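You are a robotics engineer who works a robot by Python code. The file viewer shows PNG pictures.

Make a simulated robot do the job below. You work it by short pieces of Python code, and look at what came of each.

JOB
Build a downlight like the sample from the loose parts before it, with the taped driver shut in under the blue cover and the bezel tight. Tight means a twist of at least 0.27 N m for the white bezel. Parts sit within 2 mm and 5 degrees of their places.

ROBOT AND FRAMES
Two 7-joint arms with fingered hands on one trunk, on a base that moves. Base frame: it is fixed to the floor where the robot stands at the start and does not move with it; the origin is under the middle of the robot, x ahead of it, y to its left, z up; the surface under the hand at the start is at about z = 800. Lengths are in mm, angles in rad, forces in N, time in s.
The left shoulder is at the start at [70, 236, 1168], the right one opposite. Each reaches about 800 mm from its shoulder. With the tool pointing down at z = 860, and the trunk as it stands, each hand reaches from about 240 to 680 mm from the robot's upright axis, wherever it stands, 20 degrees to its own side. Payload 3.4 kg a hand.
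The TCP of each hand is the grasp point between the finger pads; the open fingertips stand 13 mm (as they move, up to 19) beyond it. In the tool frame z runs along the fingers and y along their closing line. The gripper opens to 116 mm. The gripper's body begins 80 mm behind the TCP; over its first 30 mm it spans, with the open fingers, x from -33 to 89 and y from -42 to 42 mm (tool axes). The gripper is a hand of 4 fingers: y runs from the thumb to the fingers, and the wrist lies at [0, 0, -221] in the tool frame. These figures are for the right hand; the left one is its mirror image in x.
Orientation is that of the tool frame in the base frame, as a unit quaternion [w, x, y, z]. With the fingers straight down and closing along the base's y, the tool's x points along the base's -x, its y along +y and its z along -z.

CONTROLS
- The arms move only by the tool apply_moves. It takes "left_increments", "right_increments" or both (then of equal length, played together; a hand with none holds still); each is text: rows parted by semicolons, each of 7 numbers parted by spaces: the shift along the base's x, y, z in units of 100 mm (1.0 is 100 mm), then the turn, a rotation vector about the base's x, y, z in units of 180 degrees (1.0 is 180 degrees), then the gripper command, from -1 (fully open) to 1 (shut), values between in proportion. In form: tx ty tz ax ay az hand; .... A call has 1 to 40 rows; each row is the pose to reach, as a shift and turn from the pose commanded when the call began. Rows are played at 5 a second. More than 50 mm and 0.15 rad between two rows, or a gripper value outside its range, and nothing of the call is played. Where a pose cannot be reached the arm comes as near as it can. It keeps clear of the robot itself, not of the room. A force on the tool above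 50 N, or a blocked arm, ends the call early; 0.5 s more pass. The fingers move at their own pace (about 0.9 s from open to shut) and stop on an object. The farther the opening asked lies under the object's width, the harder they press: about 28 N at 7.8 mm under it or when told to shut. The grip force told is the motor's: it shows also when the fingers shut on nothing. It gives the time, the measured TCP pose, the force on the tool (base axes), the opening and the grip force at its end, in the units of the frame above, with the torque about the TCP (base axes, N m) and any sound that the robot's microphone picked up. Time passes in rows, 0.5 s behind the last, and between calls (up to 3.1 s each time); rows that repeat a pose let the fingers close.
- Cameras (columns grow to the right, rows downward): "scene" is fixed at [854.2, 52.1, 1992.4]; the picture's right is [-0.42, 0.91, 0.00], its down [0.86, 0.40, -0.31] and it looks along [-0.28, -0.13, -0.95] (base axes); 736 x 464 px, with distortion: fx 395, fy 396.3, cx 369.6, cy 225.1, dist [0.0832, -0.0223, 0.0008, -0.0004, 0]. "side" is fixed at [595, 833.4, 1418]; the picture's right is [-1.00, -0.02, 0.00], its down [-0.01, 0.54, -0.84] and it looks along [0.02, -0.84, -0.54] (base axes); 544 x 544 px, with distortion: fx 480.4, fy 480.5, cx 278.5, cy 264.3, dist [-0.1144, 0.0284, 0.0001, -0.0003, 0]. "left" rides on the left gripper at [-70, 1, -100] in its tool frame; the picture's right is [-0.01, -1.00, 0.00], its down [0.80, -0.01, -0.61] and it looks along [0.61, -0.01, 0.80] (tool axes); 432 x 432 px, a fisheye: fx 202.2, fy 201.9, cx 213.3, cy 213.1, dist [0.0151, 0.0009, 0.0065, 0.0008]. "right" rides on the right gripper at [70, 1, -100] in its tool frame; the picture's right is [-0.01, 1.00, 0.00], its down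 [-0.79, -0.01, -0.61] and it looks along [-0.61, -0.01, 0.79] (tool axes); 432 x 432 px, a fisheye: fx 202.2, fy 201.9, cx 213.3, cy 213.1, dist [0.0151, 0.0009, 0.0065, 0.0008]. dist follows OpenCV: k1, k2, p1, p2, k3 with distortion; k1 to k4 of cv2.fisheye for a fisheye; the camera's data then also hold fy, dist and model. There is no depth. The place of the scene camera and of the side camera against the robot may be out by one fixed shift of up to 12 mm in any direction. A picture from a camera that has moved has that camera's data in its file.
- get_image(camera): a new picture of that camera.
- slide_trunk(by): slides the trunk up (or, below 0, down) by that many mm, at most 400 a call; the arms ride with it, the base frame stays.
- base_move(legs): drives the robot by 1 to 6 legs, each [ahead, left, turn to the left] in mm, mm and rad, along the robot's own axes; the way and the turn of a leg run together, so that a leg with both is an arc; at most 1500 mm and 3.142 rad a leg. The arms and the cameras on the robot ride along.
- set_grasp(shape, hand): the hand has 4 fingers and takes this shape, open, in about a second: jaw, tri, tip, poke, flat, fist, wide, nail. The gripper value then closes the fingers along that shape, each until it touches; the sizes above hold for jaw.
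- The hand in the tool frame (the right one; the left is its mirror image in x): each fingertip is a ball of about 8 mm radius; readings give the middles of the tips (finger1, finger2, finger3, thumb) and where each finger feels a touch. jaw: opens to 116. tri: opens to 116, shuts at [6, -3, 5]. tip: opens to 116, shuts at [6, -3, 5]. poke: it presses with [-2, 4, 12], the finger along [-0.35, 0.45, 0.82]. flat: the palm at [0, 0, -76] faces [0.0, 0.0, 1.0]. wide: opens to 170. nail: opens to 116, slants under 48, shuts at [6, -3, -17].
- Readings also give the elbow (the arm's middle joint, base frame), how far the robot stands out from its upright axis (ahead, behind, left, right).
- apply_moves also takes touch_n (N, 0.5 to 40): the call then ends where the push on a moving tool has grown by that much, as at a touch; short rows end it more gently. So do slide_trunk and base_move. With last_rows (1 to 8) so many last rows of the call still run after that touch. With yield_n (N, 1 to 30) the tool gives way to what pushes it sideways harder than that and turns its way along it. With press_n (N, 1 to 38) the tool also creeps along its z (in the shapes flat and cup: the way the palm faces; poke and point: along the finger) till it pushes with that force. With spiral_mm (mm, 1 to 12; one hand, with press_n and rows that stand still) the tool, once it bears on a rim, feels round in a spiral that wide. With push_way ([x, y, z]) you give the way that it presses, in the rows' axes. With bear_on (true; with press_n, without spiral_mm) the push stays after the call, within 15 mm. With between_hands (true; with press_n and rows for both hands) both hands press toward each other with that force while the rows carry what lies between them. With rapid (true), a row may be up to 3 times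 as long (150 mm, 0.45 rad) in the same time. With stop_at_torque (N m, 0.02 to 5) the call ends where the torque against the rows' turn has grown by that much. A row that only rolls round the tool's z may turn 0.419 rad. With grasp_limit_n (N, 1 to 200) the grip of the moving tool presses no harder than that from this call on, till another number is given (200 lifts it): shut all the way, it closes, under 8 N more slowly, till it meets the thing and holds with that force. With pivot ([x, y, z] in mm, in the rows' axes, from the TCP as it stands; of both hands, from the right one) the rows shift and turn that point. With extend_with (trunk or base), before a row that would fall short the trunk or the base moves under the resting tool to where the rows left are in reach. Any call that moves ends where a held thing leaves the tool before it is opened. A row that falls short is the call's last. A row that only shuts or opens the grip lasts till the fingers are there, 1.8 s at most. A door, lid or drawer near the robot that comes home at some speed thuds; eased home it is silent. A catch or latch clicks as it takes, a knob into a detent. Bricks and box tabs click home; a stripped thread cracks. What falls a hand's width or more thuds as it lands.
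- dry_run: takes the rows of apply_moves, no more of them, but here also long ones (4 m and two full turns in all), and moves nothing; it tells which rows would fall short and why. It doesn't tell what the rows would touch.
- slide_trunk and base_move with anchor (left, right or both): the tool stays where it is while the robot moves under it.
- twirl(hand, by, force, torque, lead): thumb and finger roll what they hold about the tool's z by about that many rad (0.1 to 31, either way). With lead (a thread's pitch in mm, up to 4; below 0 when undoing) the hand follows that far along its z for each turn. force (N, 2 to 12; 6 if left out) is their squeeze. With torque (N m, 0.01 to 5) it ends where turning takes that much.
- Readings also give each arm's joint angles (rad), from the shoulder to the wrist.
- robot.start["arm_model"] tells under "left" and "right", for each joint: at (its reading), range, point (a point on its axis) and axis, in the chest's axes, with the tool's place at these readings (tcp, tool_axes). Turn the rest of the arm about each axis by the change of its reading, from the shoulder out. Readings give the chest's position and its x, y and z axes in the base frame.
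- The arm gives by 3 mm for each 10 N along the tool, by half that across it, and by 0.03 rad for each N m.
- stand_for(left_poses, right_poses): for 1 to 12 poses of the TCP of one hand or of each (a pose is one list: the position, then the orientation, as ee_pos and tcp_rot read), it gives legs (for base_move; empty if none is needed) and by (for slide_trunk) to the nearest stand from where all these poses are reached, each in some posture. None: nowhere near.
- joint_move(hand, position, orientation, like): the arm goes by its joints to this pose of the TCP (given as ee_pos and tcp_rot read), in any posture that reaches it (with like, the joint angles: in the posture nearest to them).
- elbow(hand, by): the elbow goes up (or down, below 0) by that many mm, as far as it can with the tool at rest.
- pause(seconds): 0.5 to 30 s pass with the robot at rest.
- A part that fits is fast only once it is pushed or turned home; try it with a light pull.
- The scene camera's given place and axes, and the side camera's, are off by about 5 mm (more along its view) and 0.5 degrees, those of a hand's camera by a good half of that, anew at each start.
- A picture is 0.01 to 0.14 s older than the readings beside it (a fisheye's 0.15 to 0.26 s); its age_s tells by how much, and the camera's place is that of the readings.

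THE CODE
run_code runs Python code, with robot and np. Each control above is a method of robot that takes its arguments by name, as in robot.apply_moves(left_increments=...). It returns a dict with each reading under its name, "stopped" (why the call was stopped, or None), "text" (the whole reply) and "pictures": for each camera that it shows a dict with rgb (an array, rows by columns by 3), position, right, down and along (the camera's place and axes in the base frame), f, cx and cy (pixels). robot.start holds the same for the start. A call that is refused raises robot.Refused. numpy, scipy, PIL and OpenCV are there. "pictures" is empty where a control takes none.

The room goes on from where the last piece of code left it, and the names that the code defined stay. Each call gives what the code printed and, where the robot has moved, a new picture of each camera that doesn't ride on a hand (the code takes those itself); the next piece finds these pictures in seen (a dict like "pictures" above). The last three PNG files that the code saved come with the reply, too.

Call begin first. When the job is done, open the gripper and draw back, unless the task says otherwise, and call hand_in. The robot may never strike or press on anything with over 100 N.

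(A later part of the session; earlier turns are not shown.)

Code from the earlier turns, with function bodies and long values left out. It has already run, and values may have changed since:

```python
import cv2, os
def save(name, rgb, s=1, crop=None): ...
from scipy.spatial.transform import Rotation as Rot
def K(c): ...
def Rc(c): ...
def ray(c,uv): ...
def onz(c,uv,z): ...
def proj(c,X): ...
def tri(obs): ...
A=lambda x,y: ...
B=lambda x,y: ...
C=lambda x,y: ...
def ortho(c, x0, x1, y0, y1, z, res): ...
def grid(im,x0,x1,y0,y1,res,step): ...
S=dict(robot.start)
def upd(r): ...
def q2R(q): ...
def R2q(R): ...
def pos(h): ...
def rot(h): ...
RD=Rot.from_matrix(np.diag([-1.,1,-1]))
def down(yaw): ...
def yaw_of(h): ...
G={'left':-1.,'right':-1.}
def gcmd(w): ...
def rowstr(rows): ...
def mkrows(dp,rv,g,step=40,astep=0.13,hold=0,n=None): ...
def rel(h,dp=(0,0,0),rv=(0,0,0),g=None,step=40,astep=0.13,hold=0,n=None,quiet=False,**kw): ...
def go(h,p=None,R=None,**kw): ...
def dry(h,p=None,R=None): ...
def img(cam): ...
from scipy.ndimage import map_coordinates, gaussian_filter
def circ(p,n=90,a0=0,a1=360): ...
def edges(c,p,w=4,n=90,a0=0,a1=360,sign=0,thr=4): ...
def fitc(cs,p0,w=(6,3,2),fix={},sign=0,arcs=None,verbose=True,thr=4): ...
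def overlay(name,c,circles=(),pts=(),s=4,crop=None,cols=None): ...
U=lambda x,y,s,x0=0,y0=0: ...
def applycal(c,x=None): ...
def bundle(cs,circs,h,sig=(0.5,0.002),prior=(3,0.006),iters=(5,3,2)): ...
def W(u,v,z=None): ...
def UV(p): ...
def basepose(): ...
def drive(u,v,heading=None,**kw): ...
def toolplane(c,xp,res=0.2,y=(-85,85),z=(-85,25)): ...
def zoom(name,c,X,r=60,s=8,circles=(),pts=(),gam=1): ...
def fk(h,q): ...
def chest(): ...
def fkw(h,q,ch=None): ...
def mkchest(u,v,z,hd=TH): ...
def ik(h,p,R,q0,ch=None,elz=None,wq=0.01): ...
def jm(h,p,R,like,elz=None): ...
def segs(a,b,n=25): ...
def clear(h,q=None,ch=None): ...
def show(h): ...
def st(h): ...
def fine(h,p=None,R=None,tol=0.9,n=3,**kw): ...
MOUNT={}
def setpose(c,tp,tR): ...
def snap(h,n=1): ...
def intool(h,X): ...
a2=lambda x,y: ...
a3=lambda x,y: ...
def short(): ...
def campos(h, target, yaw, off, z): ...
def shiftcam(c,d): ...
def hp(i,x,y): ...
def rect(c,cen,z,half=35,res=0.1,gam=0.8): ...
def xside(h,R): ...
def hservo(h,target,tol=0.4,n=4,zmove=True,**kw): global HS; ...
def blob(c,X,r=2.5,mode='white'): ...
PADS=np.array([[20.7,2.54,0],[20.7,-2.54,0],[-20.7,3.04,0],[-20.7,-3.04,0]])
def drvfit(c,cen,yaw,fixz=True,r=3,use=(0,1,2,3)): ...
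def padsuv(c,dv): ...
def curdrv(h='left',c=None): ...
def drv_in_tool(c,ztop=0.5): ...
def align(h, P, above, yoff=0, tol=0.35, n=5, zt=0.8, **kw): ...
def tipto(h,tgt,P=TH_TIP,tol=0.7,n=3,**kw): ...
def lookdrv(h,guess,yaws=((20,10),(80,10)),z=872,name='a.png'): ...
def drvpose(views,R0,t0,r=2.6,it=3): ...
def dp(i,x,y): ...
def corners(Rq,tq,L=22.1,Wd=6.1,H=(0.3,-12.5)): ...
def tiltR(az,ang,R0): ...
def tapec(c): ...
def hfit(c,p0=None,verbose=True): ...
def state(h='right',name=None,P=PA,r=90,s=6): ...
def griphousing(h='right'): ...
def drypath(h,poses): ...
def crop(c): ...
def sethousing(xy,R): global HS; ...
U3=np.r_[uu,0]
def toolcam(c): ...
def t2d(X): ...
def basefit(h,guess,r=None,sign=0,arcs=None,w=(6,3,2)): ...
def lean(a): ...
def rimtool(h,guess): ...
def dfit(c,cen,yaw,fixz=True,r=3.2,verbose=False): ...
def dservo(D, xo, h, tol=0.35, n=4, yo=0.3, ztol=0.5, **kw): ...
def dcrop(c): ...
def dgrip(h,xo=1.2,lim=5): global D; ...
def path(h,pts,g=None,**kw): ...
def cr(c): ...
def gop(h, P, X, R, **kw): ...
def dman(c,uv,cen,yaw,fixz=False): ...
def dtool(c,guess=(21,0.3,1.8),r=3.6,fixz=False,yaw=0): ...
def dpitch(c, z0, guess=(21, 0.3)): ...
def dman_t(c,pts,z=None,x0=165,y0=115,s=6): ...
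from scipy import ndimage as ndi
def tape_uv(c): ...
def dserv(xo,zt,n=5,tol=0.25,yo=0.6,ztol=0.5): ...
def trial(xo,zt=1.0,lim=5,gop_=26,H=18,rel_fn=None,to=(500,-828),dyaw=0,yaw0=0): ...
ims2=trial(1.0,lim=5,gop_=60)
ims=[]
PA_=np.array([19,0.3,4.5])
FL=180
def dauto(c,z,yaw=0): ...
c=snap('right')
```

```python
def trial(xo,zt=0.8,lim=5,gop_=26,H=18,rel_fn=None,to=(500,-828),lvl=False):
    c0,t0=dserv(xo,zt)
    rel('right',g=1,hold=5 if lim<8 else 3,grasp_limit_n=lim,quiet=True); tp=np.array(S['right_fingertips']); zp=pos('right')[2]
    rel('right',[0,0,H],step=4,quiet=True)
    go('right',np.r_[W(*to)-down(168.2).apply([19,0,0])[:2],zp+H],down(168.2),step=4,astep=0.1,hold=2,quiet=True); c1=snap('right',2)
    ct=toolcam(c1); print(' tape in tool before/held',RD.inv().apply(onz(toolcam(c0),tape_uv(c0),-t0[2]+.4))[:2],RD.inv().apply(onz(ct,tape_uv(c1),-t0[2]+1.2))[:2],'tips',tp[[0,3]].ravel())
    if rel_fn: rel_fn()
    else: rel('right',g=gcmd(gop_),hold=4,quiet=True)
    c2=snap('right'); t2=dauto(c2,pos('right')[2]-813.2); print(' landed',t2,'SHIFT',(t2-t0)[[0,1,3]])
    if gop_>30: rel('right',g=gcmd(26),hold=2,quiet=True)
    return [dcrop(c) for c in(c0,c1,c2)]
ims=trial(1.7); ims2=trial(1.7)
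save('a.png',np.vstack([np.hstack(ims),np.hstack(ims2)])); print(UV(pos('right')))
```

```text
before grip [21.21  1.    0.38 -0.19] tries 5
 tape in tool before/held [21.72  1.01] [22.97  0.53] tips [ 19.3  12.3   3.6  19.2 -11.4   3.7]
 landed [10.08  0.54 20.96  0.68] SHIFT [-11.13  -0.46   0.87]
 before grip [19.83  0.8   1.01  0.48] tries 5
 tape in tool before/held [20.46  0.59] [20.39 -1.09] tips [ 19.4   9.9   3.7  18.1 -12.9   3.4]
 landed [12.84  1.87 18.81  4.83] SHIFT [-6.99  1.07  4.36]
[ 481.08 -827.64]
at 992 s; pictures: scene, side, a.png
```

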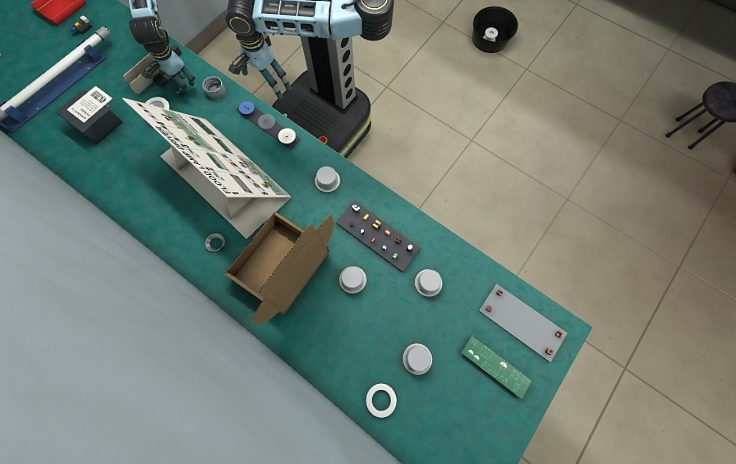

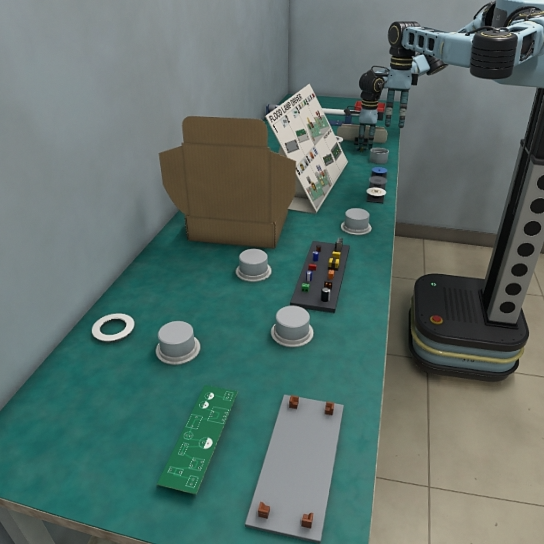

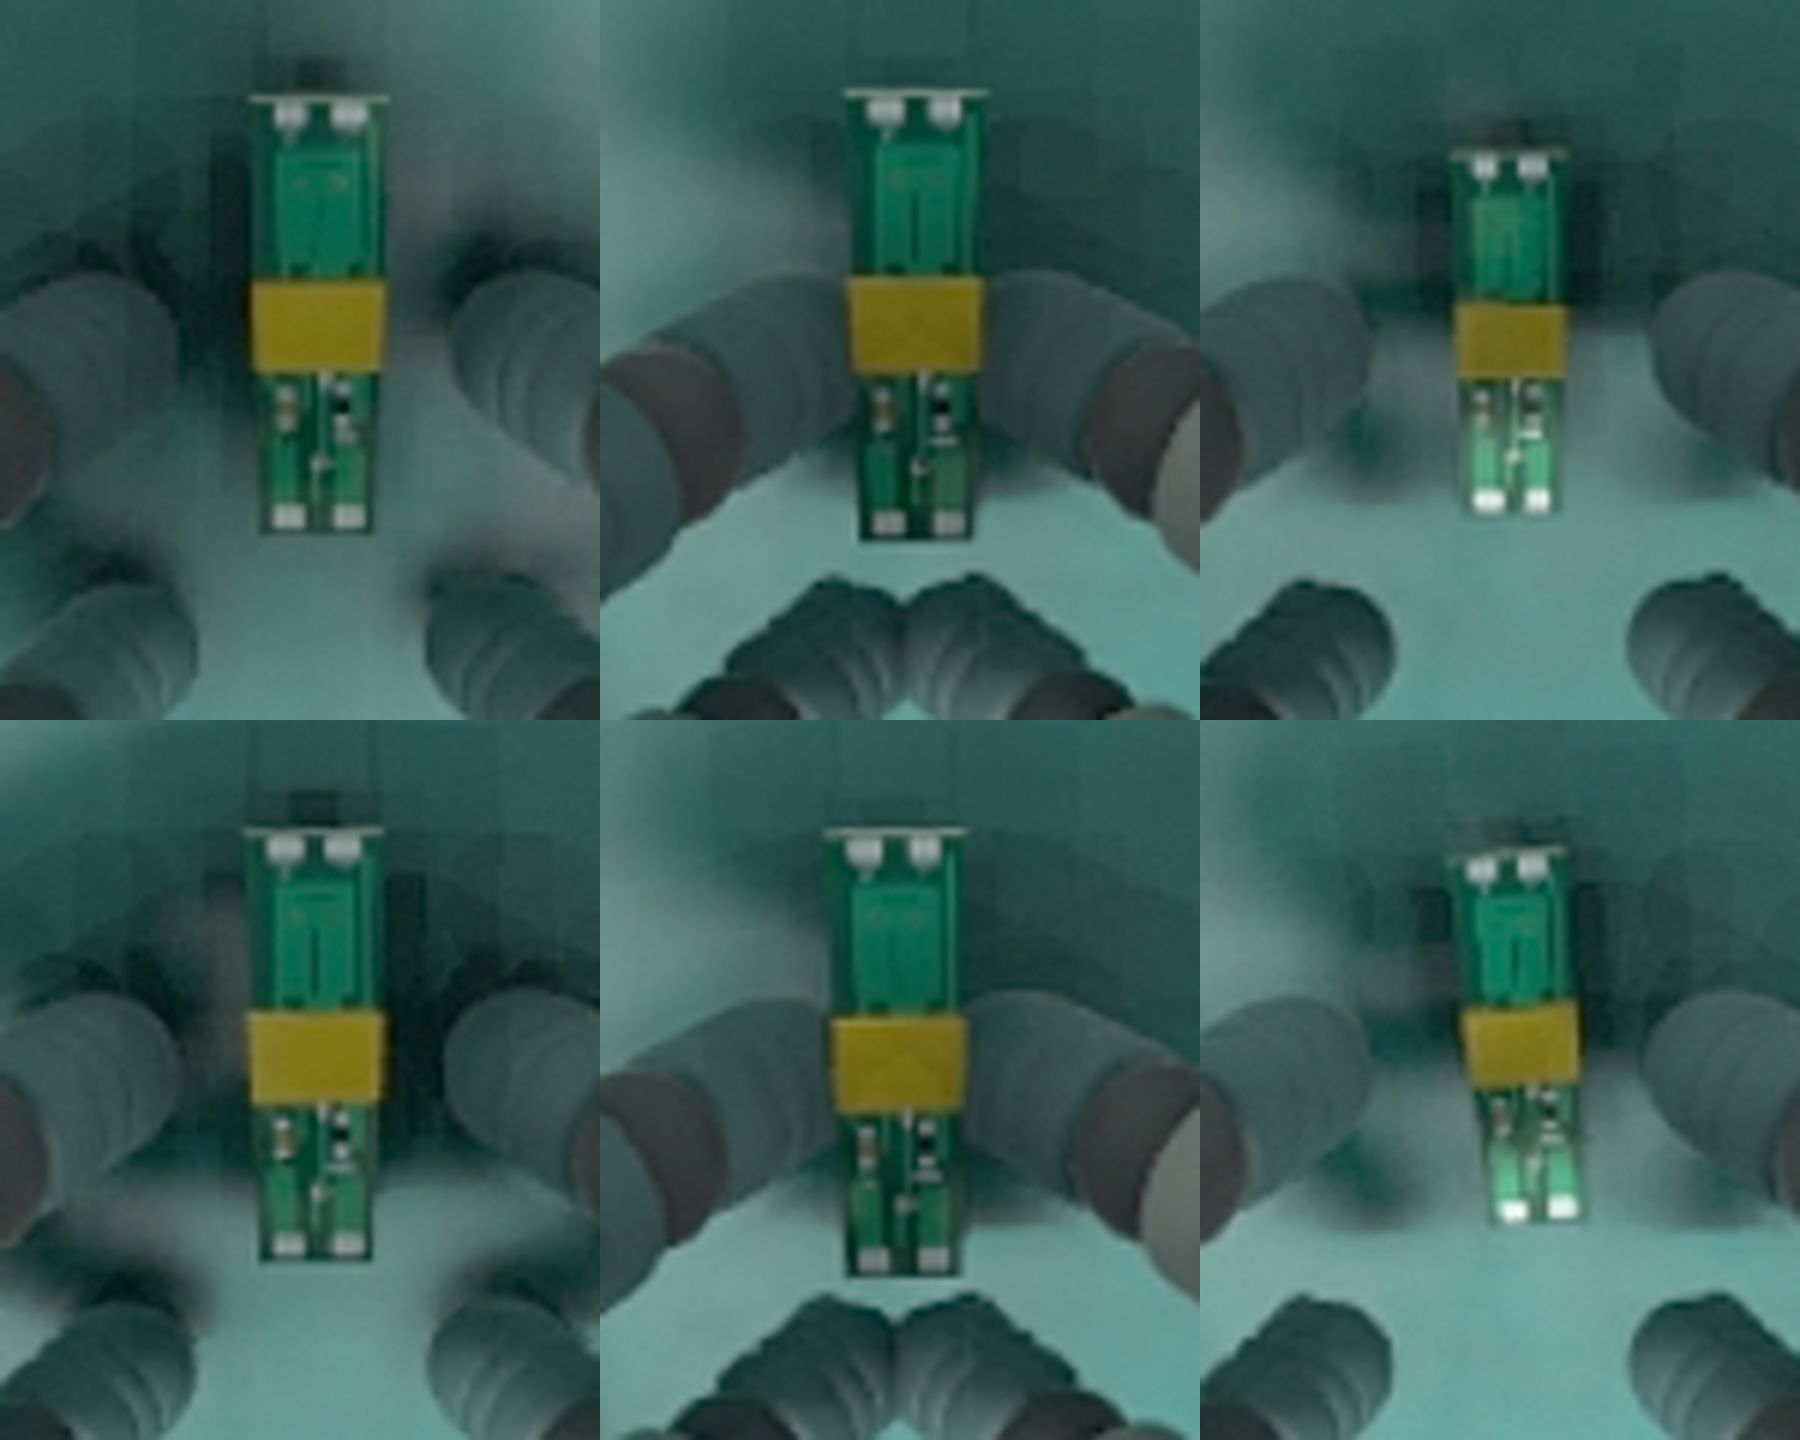

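```python
def edge1(prof,i0,i1):
    g=np.abs(np.gradient(prof)); k=i0+np.argmax(g[i0:i1]); w=g[max(k-12,0):k+13]**2; return (w*np.arange(max(k-12,0),k+13)).sum()/w.sum()
def held(c):
    # tape's top face in the picture: rows of its near and far edge, columns of its sides, and the board's two ends
    u,v=tape_uv(c); a=c['rgb'].astype(float); Y=(a[...,0]-a[...,2])/(a.sum(2)+30)
    s=np.arange(-16,16.01,0.1)
    pr=np.mean([map_coordinates(Y,[v+s,np.full_like(s,u+k)],order=3) for k in np.arange(-6,6.1,1)],0)
    r0,r1=v-16+0.1*edge1(pr,40,130),v-16+0.1*edge1(pr,190,280)
    pc=np.mean([map_coordinates(Y,[np.full_like(s,v+k),u+s],order=3) for k in np.arange(-6,-1.9,1)],0)
    c0,c1=u-16+0.1*edge1(pc,15,100),u-16+0.1*edge1(pc,220,305)
    L=gaussian_filter(a[...,0],0.5); s2=np.arange(-46,-30,0.1)
    pe=np.mean([map_coordinates(L,[v+s2,np.full_like(s2,u+k)],order=3) for k in(-9.5,-9,9,9.5)],0); rn=v+s2[np.argmax(pe)]
    s3=np.arange(29,42,0.1); pf=np.mean([map_coordinates(a.sum(2),[v+s3,np.full_like(s3,u+k)],order=3) for k in(-8,-0.3,0.3,8)],0); rf=v+29+0.1*edge1(pf,13,116)
    return np.array([rn,(r0+r1)/2,rf,(c0+c1)/2,c1-c0])
LOG=[]
def trial(xo,zt=0.8,lim=5,gop_=26,H=18,to=(500,-828),lim2=None):
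    c0,t0=dserv(xo,zt,n=7,tol=0.3,ztol=0.6)
    rel('right',g=1,hold=5 if lim<8 else 3,grasp_limit_n=lim,quiet=True); zp=pos('right')[2]
    rel('right',[0,0,H],step=4,quiet=True)
    go('right',np.r_[W(*to)-down(168.2).apply([19,0,0])[:2],zp+H],down(168.2),step=4,astep=0.1,hold=2,quiet=True); c1=snap('right',2); h0,h1=held(c0),held(c1)
    print(' picture before',h0,'held',h1)
    if lim2:
        rel('right',g=1,hold=10,grasp_limit_n=lim2,quiet=True); upd(robot.pause(seconds=6)); c1=snap('right',2); print(' loose',held(c1),S['right_grasp_force'])
    rel('right',g=gcmd(gop_),hold=4,quiet=True)
    c2=snap('right',2); t2=dauto(c2,pos('right')[2]-813.2); print(' landed',t2,'SHIFT',(t2-t0)[[0,1,3]])
    LOG.append(dict(t0=t0,h0=h0,h1=h1,t2=t2,c0=c0,c1=c1,c2=c2,lim=lim,lim2=lim2))
    return [dcrop(c)[::2,::2] for c in(c0,c1,c2)]
rows=[np.hstack(trial(x,lim2=l2)) for x,l2 in((-0.6,None),(-1.2,None),(-2.2,None),(-0.3,1))]
save('a.png',np.vstack([np.hstack(rows[:2]),np.hstack(rows[2:])]))
```

```text
before grip [18.54  0.46  1.29 -0.08] tries 7
 picture before [135.35 172.43 206.44 216.93  23.76] held [135.35 173.72 208.63 220.08  22.92]
 landed [14.73  2.1  17.29  0.29] SHIFT [-3.8   1.64  0.37]
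 before grip [17.56  1.08  1.09  0.39] tries 7
 picture before [137.12 174.05 207.81 218.08  24.1 ] held [137.61 175.47 209.93 215.65  23.52]
 landed [16.52 -0.43 17.67  0.53] SHIFT [-1.04 -1.51  0.14]
 before grip [16.61  0.15  0.88  0.67] tries 1
 picture before [138.89 175.84 208.97 216.23  24.01] held [140.44 177.33 212.6  220.26  22.4 ]
 landed [17.23  2.34 19.76  0.28] SHIFT [ 0.62  2.2  -0.39]
 before grip [18.59  0.5   1.19  0.41] tries 5
 picture before [135.23 172.52 206.45 216.69  24.2 ] held [134.09 172.6  207.46 218.17  23.32]
 loose [134.08 172.16 206.8  218.72  23.29] 0.9
 landed [13.78  1.32 18.57  0.67] SHIFT [-4.8   0.81  0.26]
at 1043 s; pictures: scene, side, a.png
```

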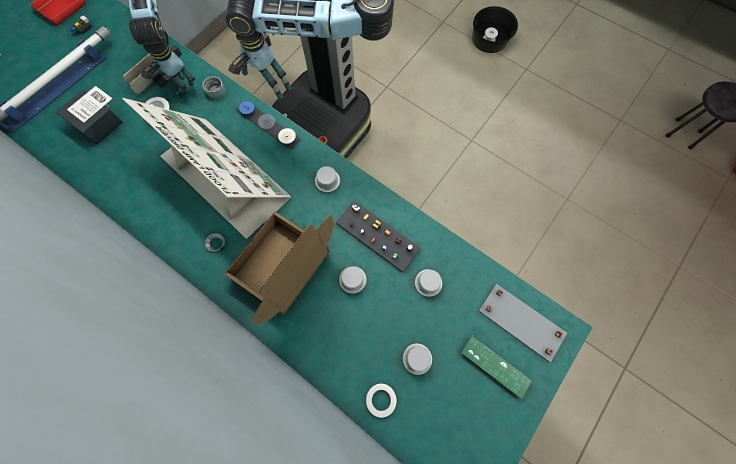

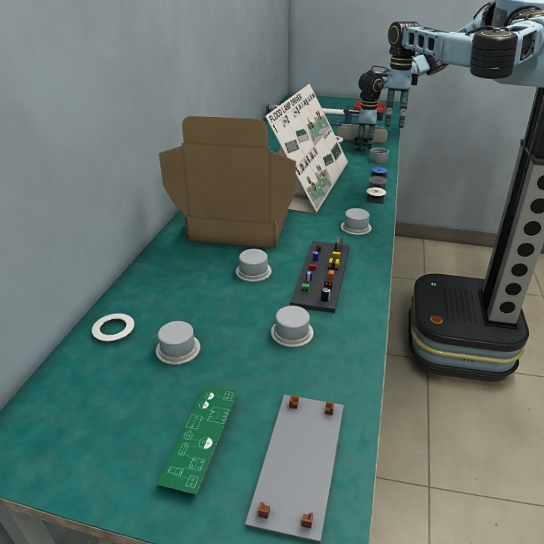

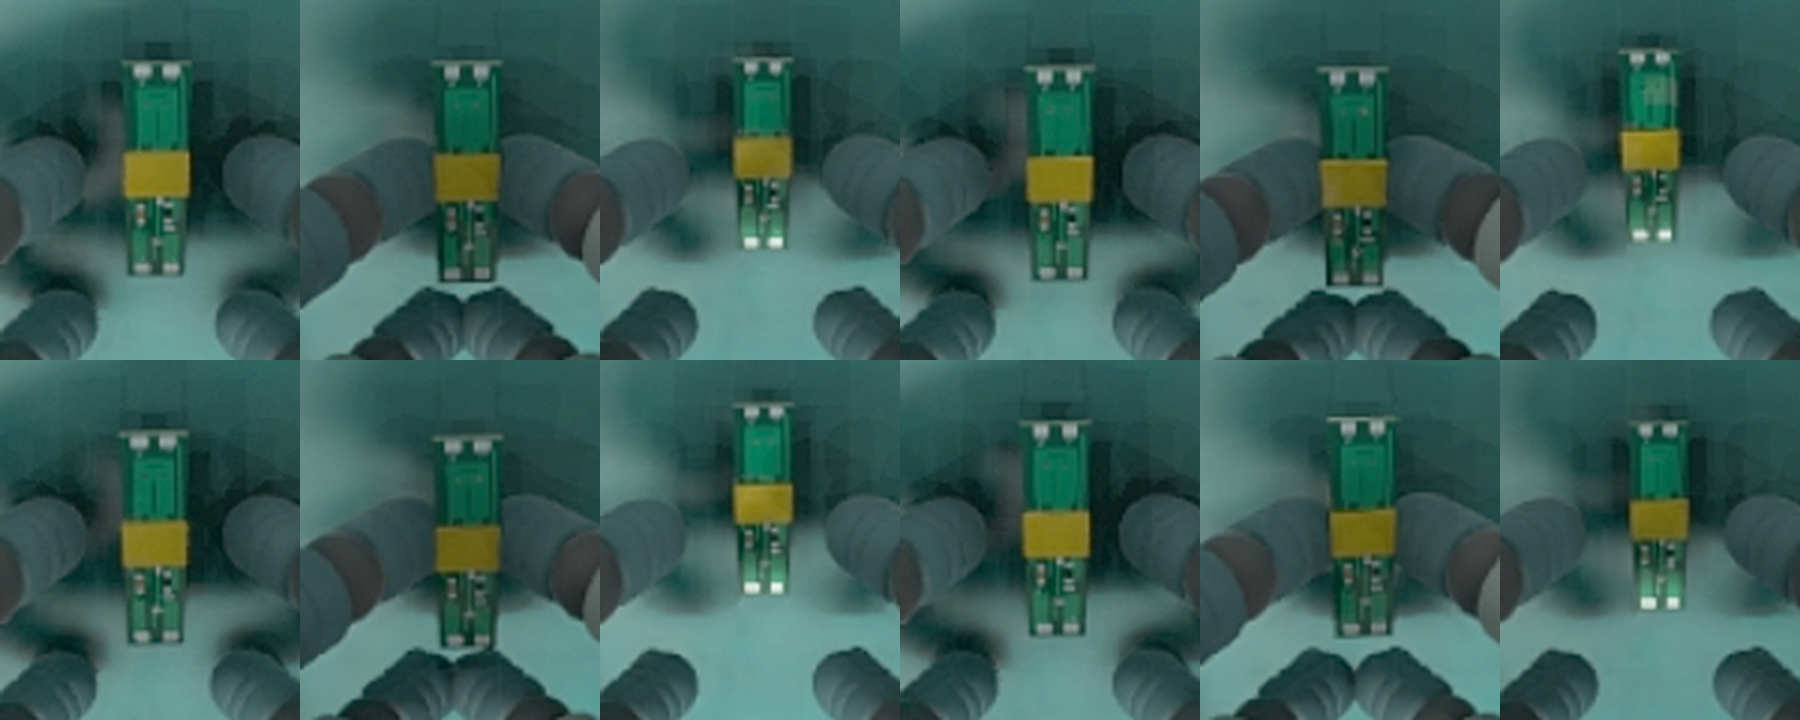

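```python
def tape_uv(c):
    a=c['rgb'].astype(float); m=(a[...,0]>1.8*a[...,2])&(a[...,1]>1.6*a[...,2])&(a[...,0]>50)
    m[:100]=0; m[270:]=0; m[:,:160]=0; m[:,270:]=0
    l,k=ndi.label(m); i=1+np.argmax(ndi.sum(m,l,range(1,k+1))); ys,xs=np.nonzero(l==i); return np.array([xs.mean(),ys.mean()])
def dautoB(c,z,yaw=0):
    ct=toolcam(c); X=onz(ct,tape_uv(c),-z+0.4); X[0]+=1.0; X[2]=-z
    x=dfit(ct,X,yaw+FL,fixz=False,r=2.7); x[3]-=FL; return np.r_[RD.inv().apply(x[:3]),x[3]]
def dcropB(c): return overlay(None,dict(c,rgb=(255*(c['rgb']/255.)**0.7).astype(np.uint8)),s=6,crop=(168,165,268,275))
# carry the driver 20 mm toward the robot first, so that the near pair stays clear of the sample
c0,t0=dserv(-1.5,0.8,n=2,tol=0.8)
rel('right',g=1,hold=5,grasp_limit_n=5,quiet=True); rel('right',[0,0,4],step=4,quiet=True)
gop('right',PA_,W(480,-832,814),down(168.2),step=5); rel('right',[0,0,-8],step=0.8,touch_n=1.5,quiet=True); rel('right',g=gcmd(26),hold=3,quiet=True)
rel('right',U3*38+[0,0,3],step=6,hold=2); c=snap('right',2); print(dautoB(c,pos('right')[2]-813.2)); save('a.png',dcropB(c))
```

```text
before grip [17.56 -0.06  0.81  0.54] tries 2
right pos [ 276.2 -909.9  820.3] ypr [167.71  -0.02   0.23] F [0.0, -0.1, 0.2] T [-0.03, -0.01, -0.01] w 2.9 gf 5.2 stop None
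right pos [ 314.2 -919.3  816.4] ypr [167.83   0.1    0.13] F [-0.4, -1.0, -0.2] T [0.04, 0.01, -0.02] w 26.0 gf 0.1 stop None
[-21.05   1.21   3.35   1.07]
at 1055 s; pictures: scene, side, a.png
```

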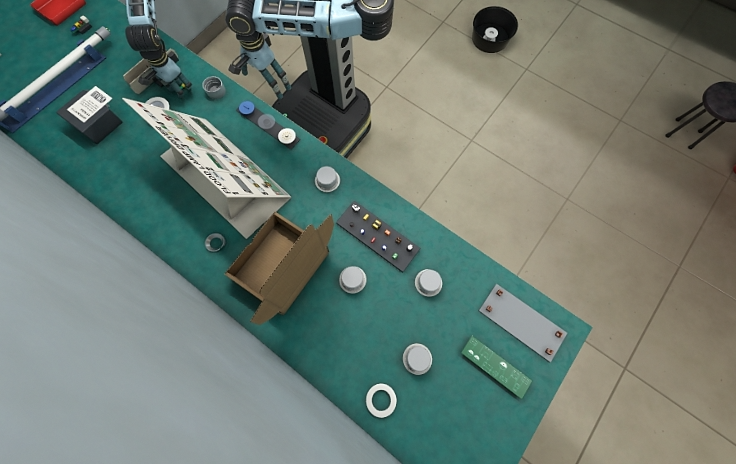

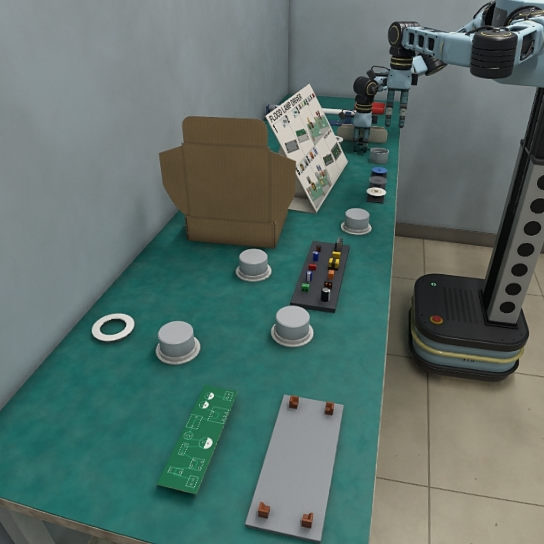

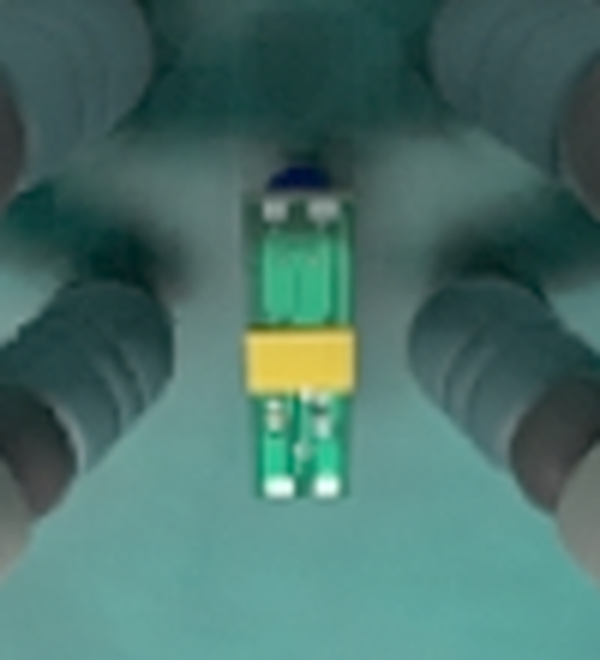

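```python
def heldB(c):
    u,v=tape_uv(c); a=c['rgb'].astype(float); Y=(a[...,0]-a[...,2])/(a.sum(2)+30)
    s=np.arange(-16,16.01,0.1)
    pr=np.mean([map_coordinates(Y,[v+s,np.full_like(s,u+k)],order=3) for k in np.arange(-5,5.1,1)],0)
    r0,r1=v-16+0.1*edge1(pr,60,140),v-16+0.1*edge1(pr,180,260)
    ct=toolcam(c); P=Rot.from_euler('z',FL,degrees=True).apply(PADS)+onz(ct,[u,(r0+r1)/2],-0.4)+[1,0,-0.4]
    b=np.array([blob(ct,X,2.7) for X in P])
    return np.array([b[:2,1].mean(),(r0+r1)/2,b[2:,1].mean(),b[:2,0].mean(),u,b[2:,0].mean()])
def dservB(x,zt,n=7,tol=0.3,yo=0.5,ztol=0.6):
    for i in range(n+1):
        c=snap('right',2); t=dautoB(c,pos('right')[2]-813.2); e=t[:3]-[x,yo,zt]
        if (abs(e[0])<tol and abs(e[1])<0.7 and abs(e[2])<ztol and abs(t[3])<0.8) or i==n: break
        if abs(e[2])<ztol: e[2]=0
        rv=np.array([0,0,np.radians(t[3])]) if abs(t[3])>=0.8 else np.zeros(3)
        a=rot('right').apply([x,yo,zt]); d=rot('right').apply(e)+a-Rot.from_rotvec(rv).apply(a)
        d[2]=max(d[2],813.8-pos('right')[2])
        rel('right',d,rv,step=5,hold=2,quiet=True)
    print(' before grip',t,'tries',i,'z',pos('right')[2]); return c,t
LOGB=[]
def gripB(x,zt=0.8,H=18,to=(480,-832)):
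    c0,t0=dservB(x,zt)
    rel('right',g=1,hold=5,grasp_limit_n=5,quiet=True); zp=pos('right')[2]
    rel('right',[0,0,H],step=4,quiet=True)
    go('right',np.r_[W(*to)-down(168.2).apply([-19,0,0])[:2],zp+H],down(168.2),step=4,astep=0.1,hold=2,quiet=True); c1=snap('right',3); h0,h1=heldB(c0),heldB(c1)
    print(' picture before',h0,'held',h1); return dict(t0=t0,h0=h0,h1=h1,c0=c0,c1=c1)
def dropB(L,gop_=26):
    rel('right',g=gcmd(gop_),hold=4,quiet=True)
    c2=snap('right',3); t2=dautoB(c2,pos('right')[2]-813.2); print(' landed',t2,'SHIFT',(t2-L['t0'])[[0,1,3]])
    L.update(t2=t2,c2=c2); LOGB.append(L)
    return np.hstack([dcropB(L[k])[::2,::2] for k in('c0','c1','c2')])
rows=[dropB(gripB(x)) for x in(-21,-19.8,-21.5)]
save('a.png',np.vstack([np.hstack(rows[:2]),np.hstack([rows[2],rows[2]*0])]))
```

```text
before grip [-21.21   0.72   0.88  -0.07] tries 6 z 813.5
 picture before [201.76 227.12 248.19 217.19 217.13 217.01] held [203.42 228.33 249.09 213.02 213.3  213.54]
driver [ 19.77 -10.14 -22.07 171.71] res [ 1.49  0.97 -1.49 -0.98 -1.68 -1.06  1.68  1.08]
 landed [-19.77 -10.14  22.07  -8.29] SHIFT [  1.44 -10.87  -8.21]
driver [ 26.11 -11.57 -30.03 172.27] res [-0.03  3.42  0.27 -3.08 -2.47 -1.25  2.19  0.86]
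driver [ 28.63  -1.36 -19.7  178.96] res [ 1.69 -1.41 -1.89  1.14 -0.13 -0.58  0.37  0.9 ]
driver [ 14.97   1.21 -12.37 180.43] res [ 1.52 -0.73 -1.66  0.56 -0.58 -0.63  0.75  0.84]
driver [ 15.71   0.26 -12.31 178.33] res [ 0.29  0.19 -0.23 -0.13 -0.74  0.42  0.67 -0.48]
driver [ 32.53   1.31 -21.86 177.21] res [-0.55 -0.59  0.47  0.83 -0.99 -0.24  1.09 -0.04]
driver [  9.82  -0.96 -14.76 181.13] res [ 0.13  1.31  0.09 -1.21 -0.88  0.81  0.61 -0.93]
driver [ 24.56   1.02 -17.2  176.07] res [-1.12 -0.6   1.06  1.31 -3.51  0.    3.58 -0.83]
 before grip [-24.56   1.02  17.2   -3.93] tries 7 z 813.4
 picture before [188.47 212.51 235.74 217.58 217.57 217.98] held [184.35 214.03 236.43 221.08 220.45 219.34]
driver [ 30.85   2.   -41.77 174.76] res [ 0.93 -0.97 -1.05  0.65  1.18 -0.03 -1.05  0.4 ]
 landed [-30.85   2.    41.77  -5.24] SHIFT [-6.29  0.97 -1.32]
driver [ 30.6    1.56 -41.36 174.69] res [ 1.42 -0.95 -1.53  0.63  0.66  0.01 -0.54  0.36]
driver [ 21.03  -1.56 -21.77 177.24] res [-0.64 -0.89  0.49  0.85  1.02 -0.56 -0.85  0.6 ]
driver [ 21.94   0.55 -22.02 180.69] res [ 1.05 -2.15 -1.19  1.84  0.93  1.07 -0.78 -0.71]
driver [ 15.87   1.07 -14.54 180.43] res [-0.23 -0.61  0.15  0.53  0.78 -0.16 -0.68  0.24]
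driver [ 23.26   1.83 -19.94 178.68] res [-1.57 -1.24  1.44  1.34  1.07  0.06 -0.93 -0.18]
driver [ 23.44   0.96 -19.53 179.06] res [-1.52 -1.13  1.35  1.39 -0.06 -0.63  0.27  0.32]
driver [ 13.25  -1.72  -8.3  177.96] res [ 0.14  2.26  0.17 -1.73 -3.9   0.72  3.54 -1.34]
driver [ 26.    -0.58 -16.27 177.67] res [-1.57 -0.05  1.64  0.78 -3.17  0.84  3.09 -1.7 ]
 before grip [-26.    -0.58  16.27  -2.33] tries 7 z 813.5
 picture before [189.82 215.21 239.1  214.16 214.99 214.33] held [192.56 217.41 239.93 213.22 213.91 213.85]
driver [ 33.55  -0.24 -42.07 176.53] res [ 0.98 -1.05 -1.13  0.7   1.3  -0.38 -1.13  0.78]
 landed [-33.55  -0.24  42.07  -3.47] SHIFT [-7.55  0.34 -1.15]
at 1093 s; pictures: scene, side, a.png
```

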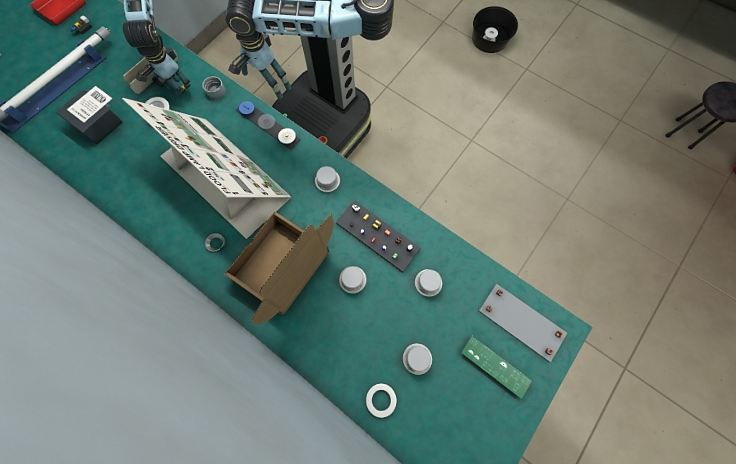

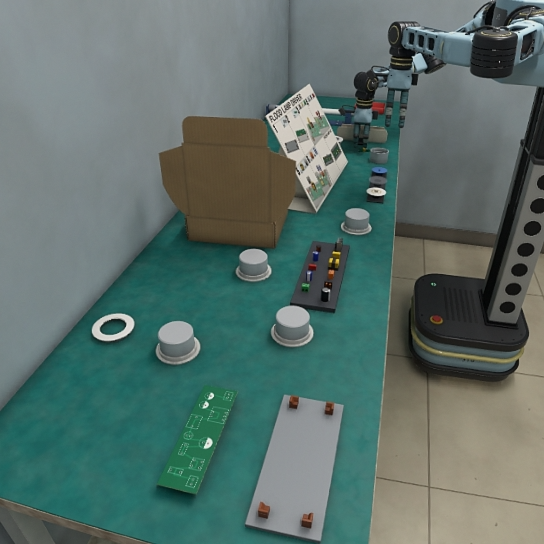

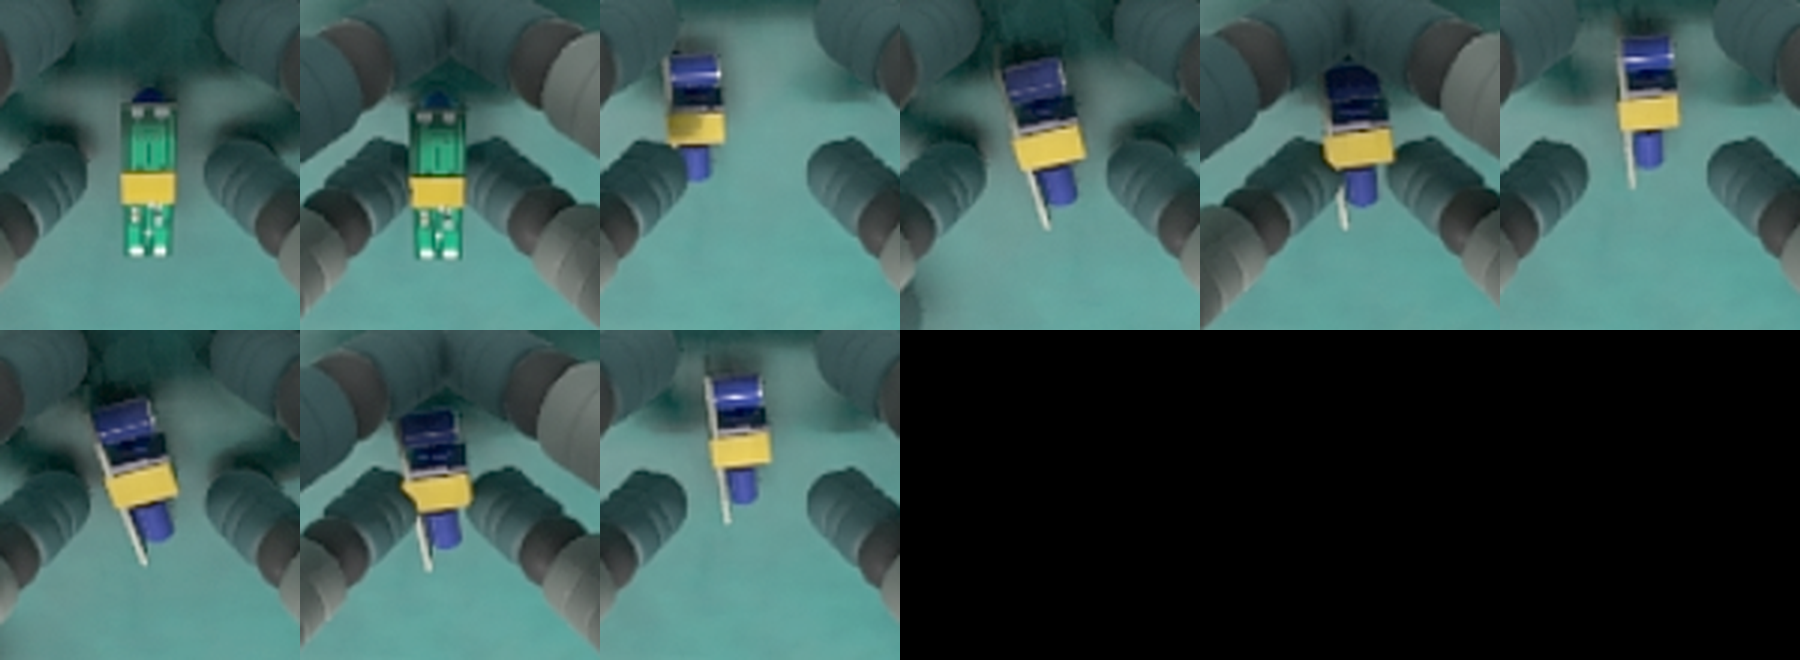

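```python
def big(c,box,pts=()): 
    ct=toolcam(c); return overlay(None,dict(ct,rgb=(255*(c['rgb']/255.)**0.6).astype(np.uint8)),s=8,crop=box,pts=pts)
ims=[big(LOGB[0][k],(180,180,255,260)) for k in('c0','c1')]+[big(LOG[i]['c1'],(180,132,255,212)) for i in(2,)]
ims2=[big(LOG[i]['c1'],(180,132,255,212)) for i in(0,1,3)]
save('a.png',np.vstack([np.hstack(ims),np.hstack(ims2)]))
c=LOG[0]['c0']; ct=toolcam(c); im=big(c,(150,150,290,250)); cp=np.array(ct['position'])
for x in(19,-19):
  for y in(21,-21):
    C=t2d([x,y,4.7]); d=(C-cp)/np.linalg.norm(C-cp); a=np.cross(d,[0,1,0]); a/=np.linalg.norm(a); b=np.cross(d,a)
    for u in proj(ct,np.array([C+8*(np.cos(t)*a+np.sin(t)*b) for t in np.linspace(0,6.28,40)])): cv2.circle(im,(int((u[0]-150+.5)*8),int((u[1]-150+.5)*8)),2,(255,0,0),-1)
save('b.png',im); print(MOUNT['right'][0],MOUNT['right'][1].as_matrix().round(4),MOUNT['left'][0],MOUNT['left'][1].as_matrix().round(4))
```

```text
[  68.61   -0.84 -101.45] [[-0.01 -0.8  -0.61]
 [ 1.   -0.01 -0.01]
 [ 0.   -0.61  0.8 ]] [ -67.07    1.28 -100.02] [[-0.   0.8  0.6]
 [-1.  -0.  -0. ]
 [-0.  -0.6  0.8]]
at 1093 s; pictures: a.png, b.png
```

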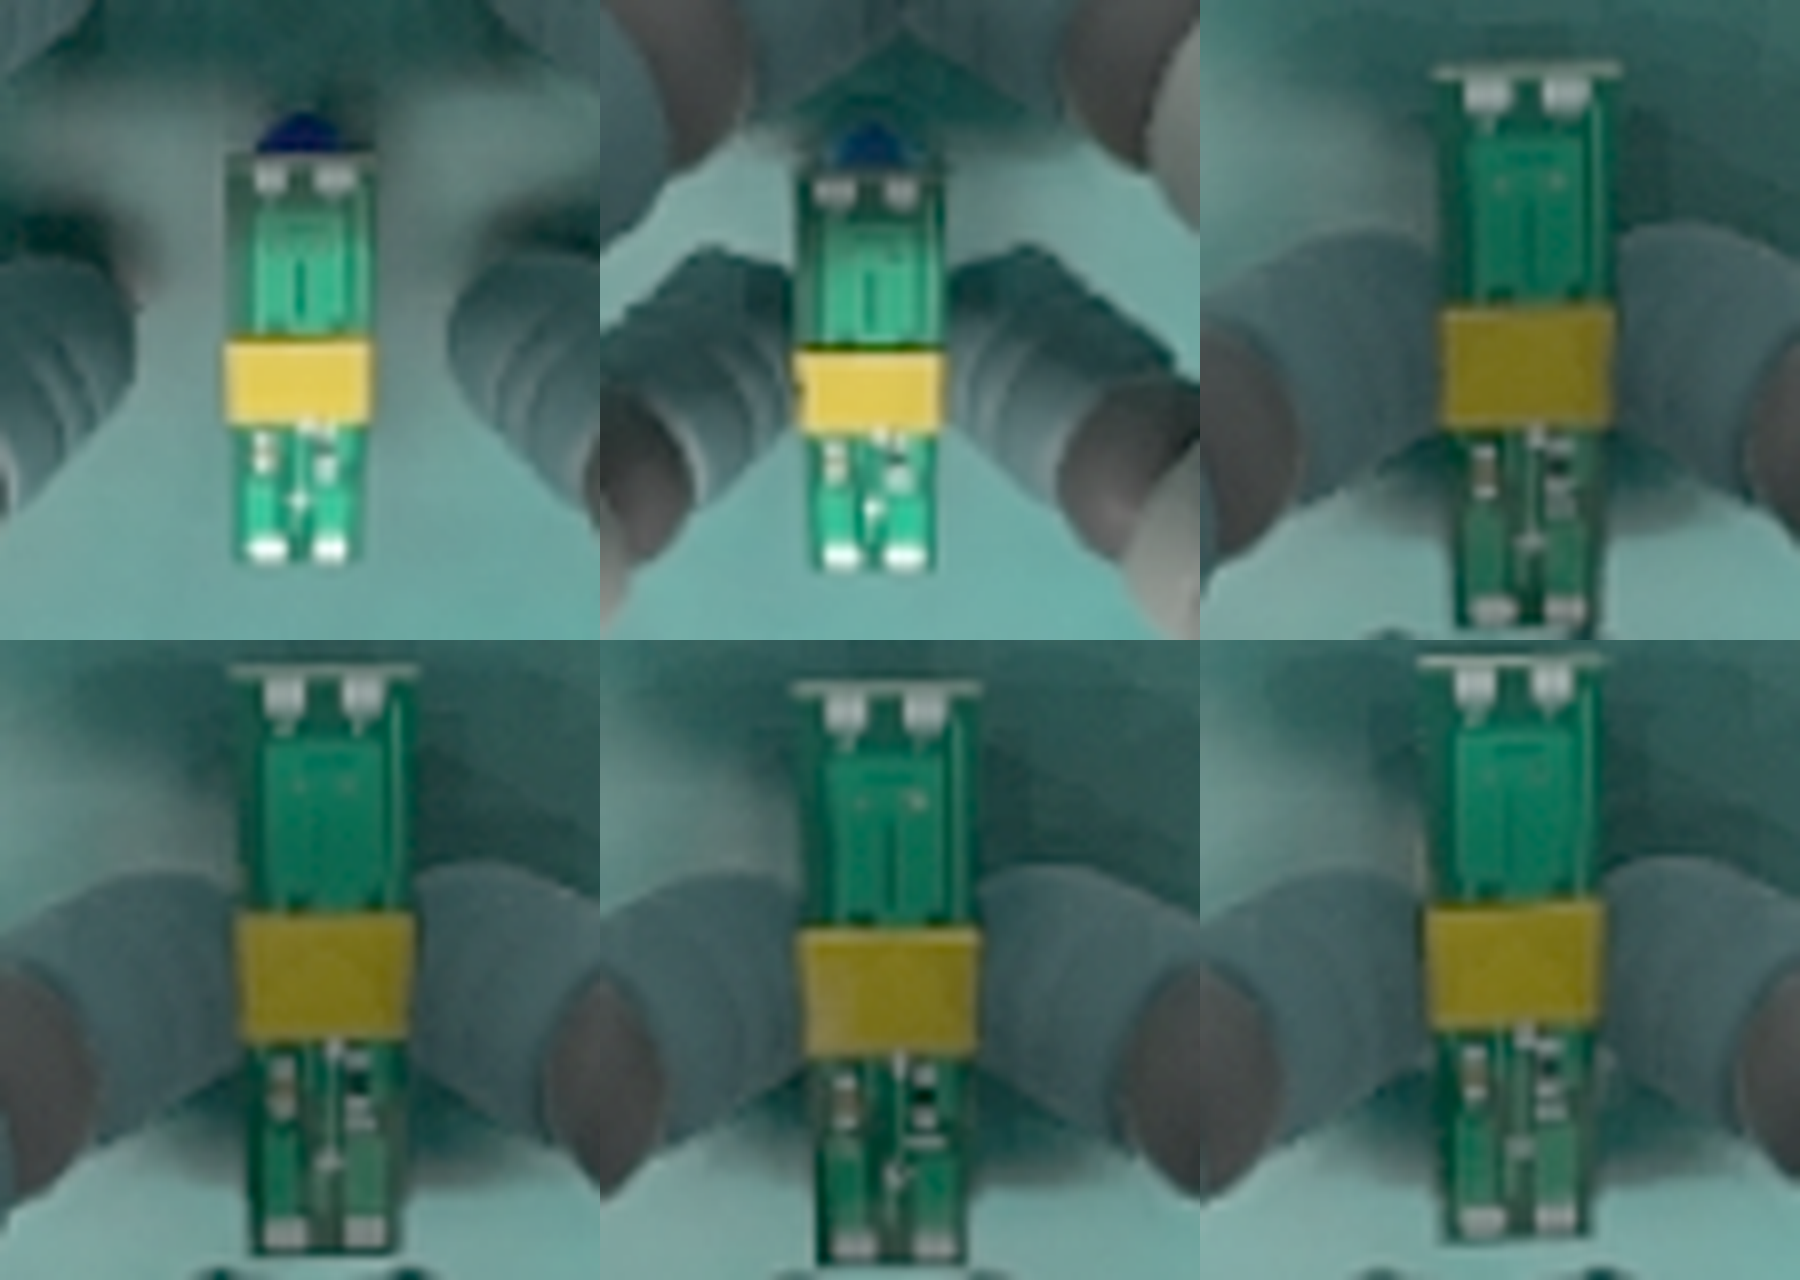

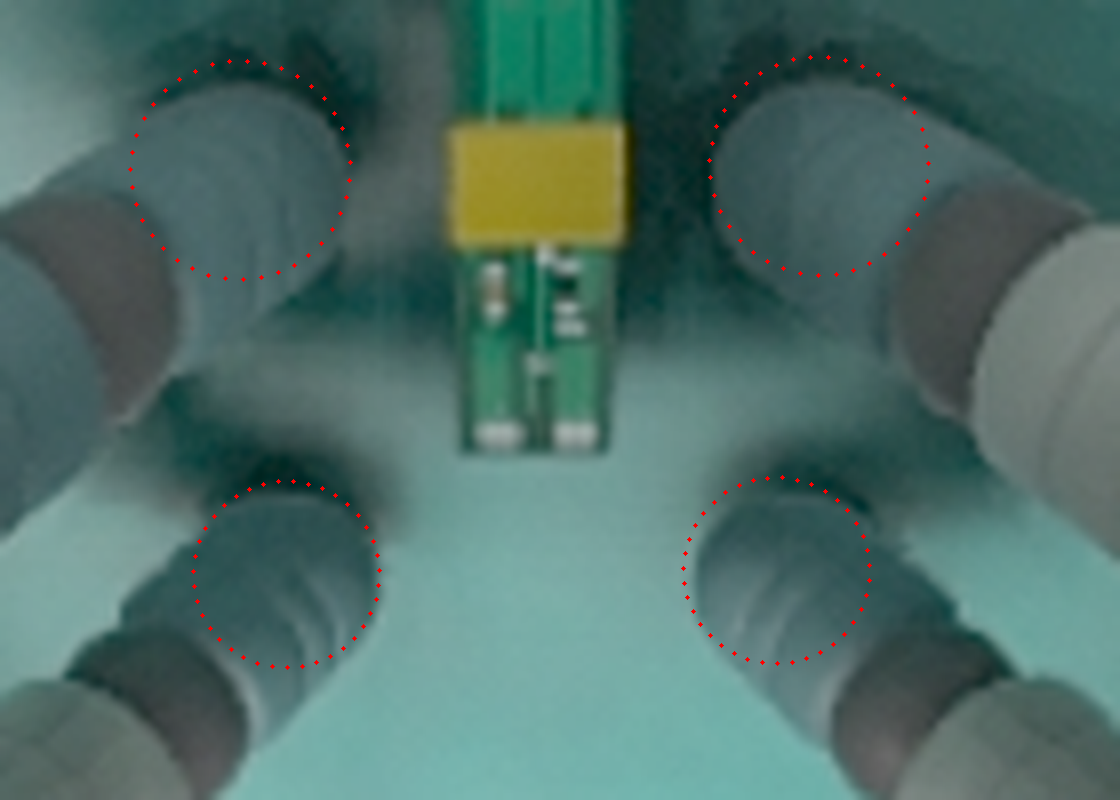

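```python
c=snap('right'); DC=onz(c,tape_uv(c),812); print(DC,UV(DC))
rel('right',[0,0,35],step=10,g=gcmd(56),quiet=True)
R=down(262)
go('right',np.r_[(DC+R.apply([19,0,0]))[:2],868],R,astep=0.14,quiet=True)
go('right',np.r_[(DC+R.apply([19,0,0]))[:2],835],R,step=10,hold=2)
c=snap('right',2); save('a.png',zoom(None,c,DC,r=80,s=6,gam=0.7,pts=[DC])); print(intool('right',DC))
```

```text
[ 300.38 -914.56  812.  ] [ 485.42 -831.27]
right pos [ 303.3 -894.2  836.2] ypr [-98.11   0.49   0.03] F [0.3, -0.5, 1.1] T [-0.03, 0.01, 0.01] w 55.5 gf 0.0 stop None
None origin 135 126 scale 6
[-20.55   0.19  24.21]
at 1099 s; pictures: scene, side, a.png
```

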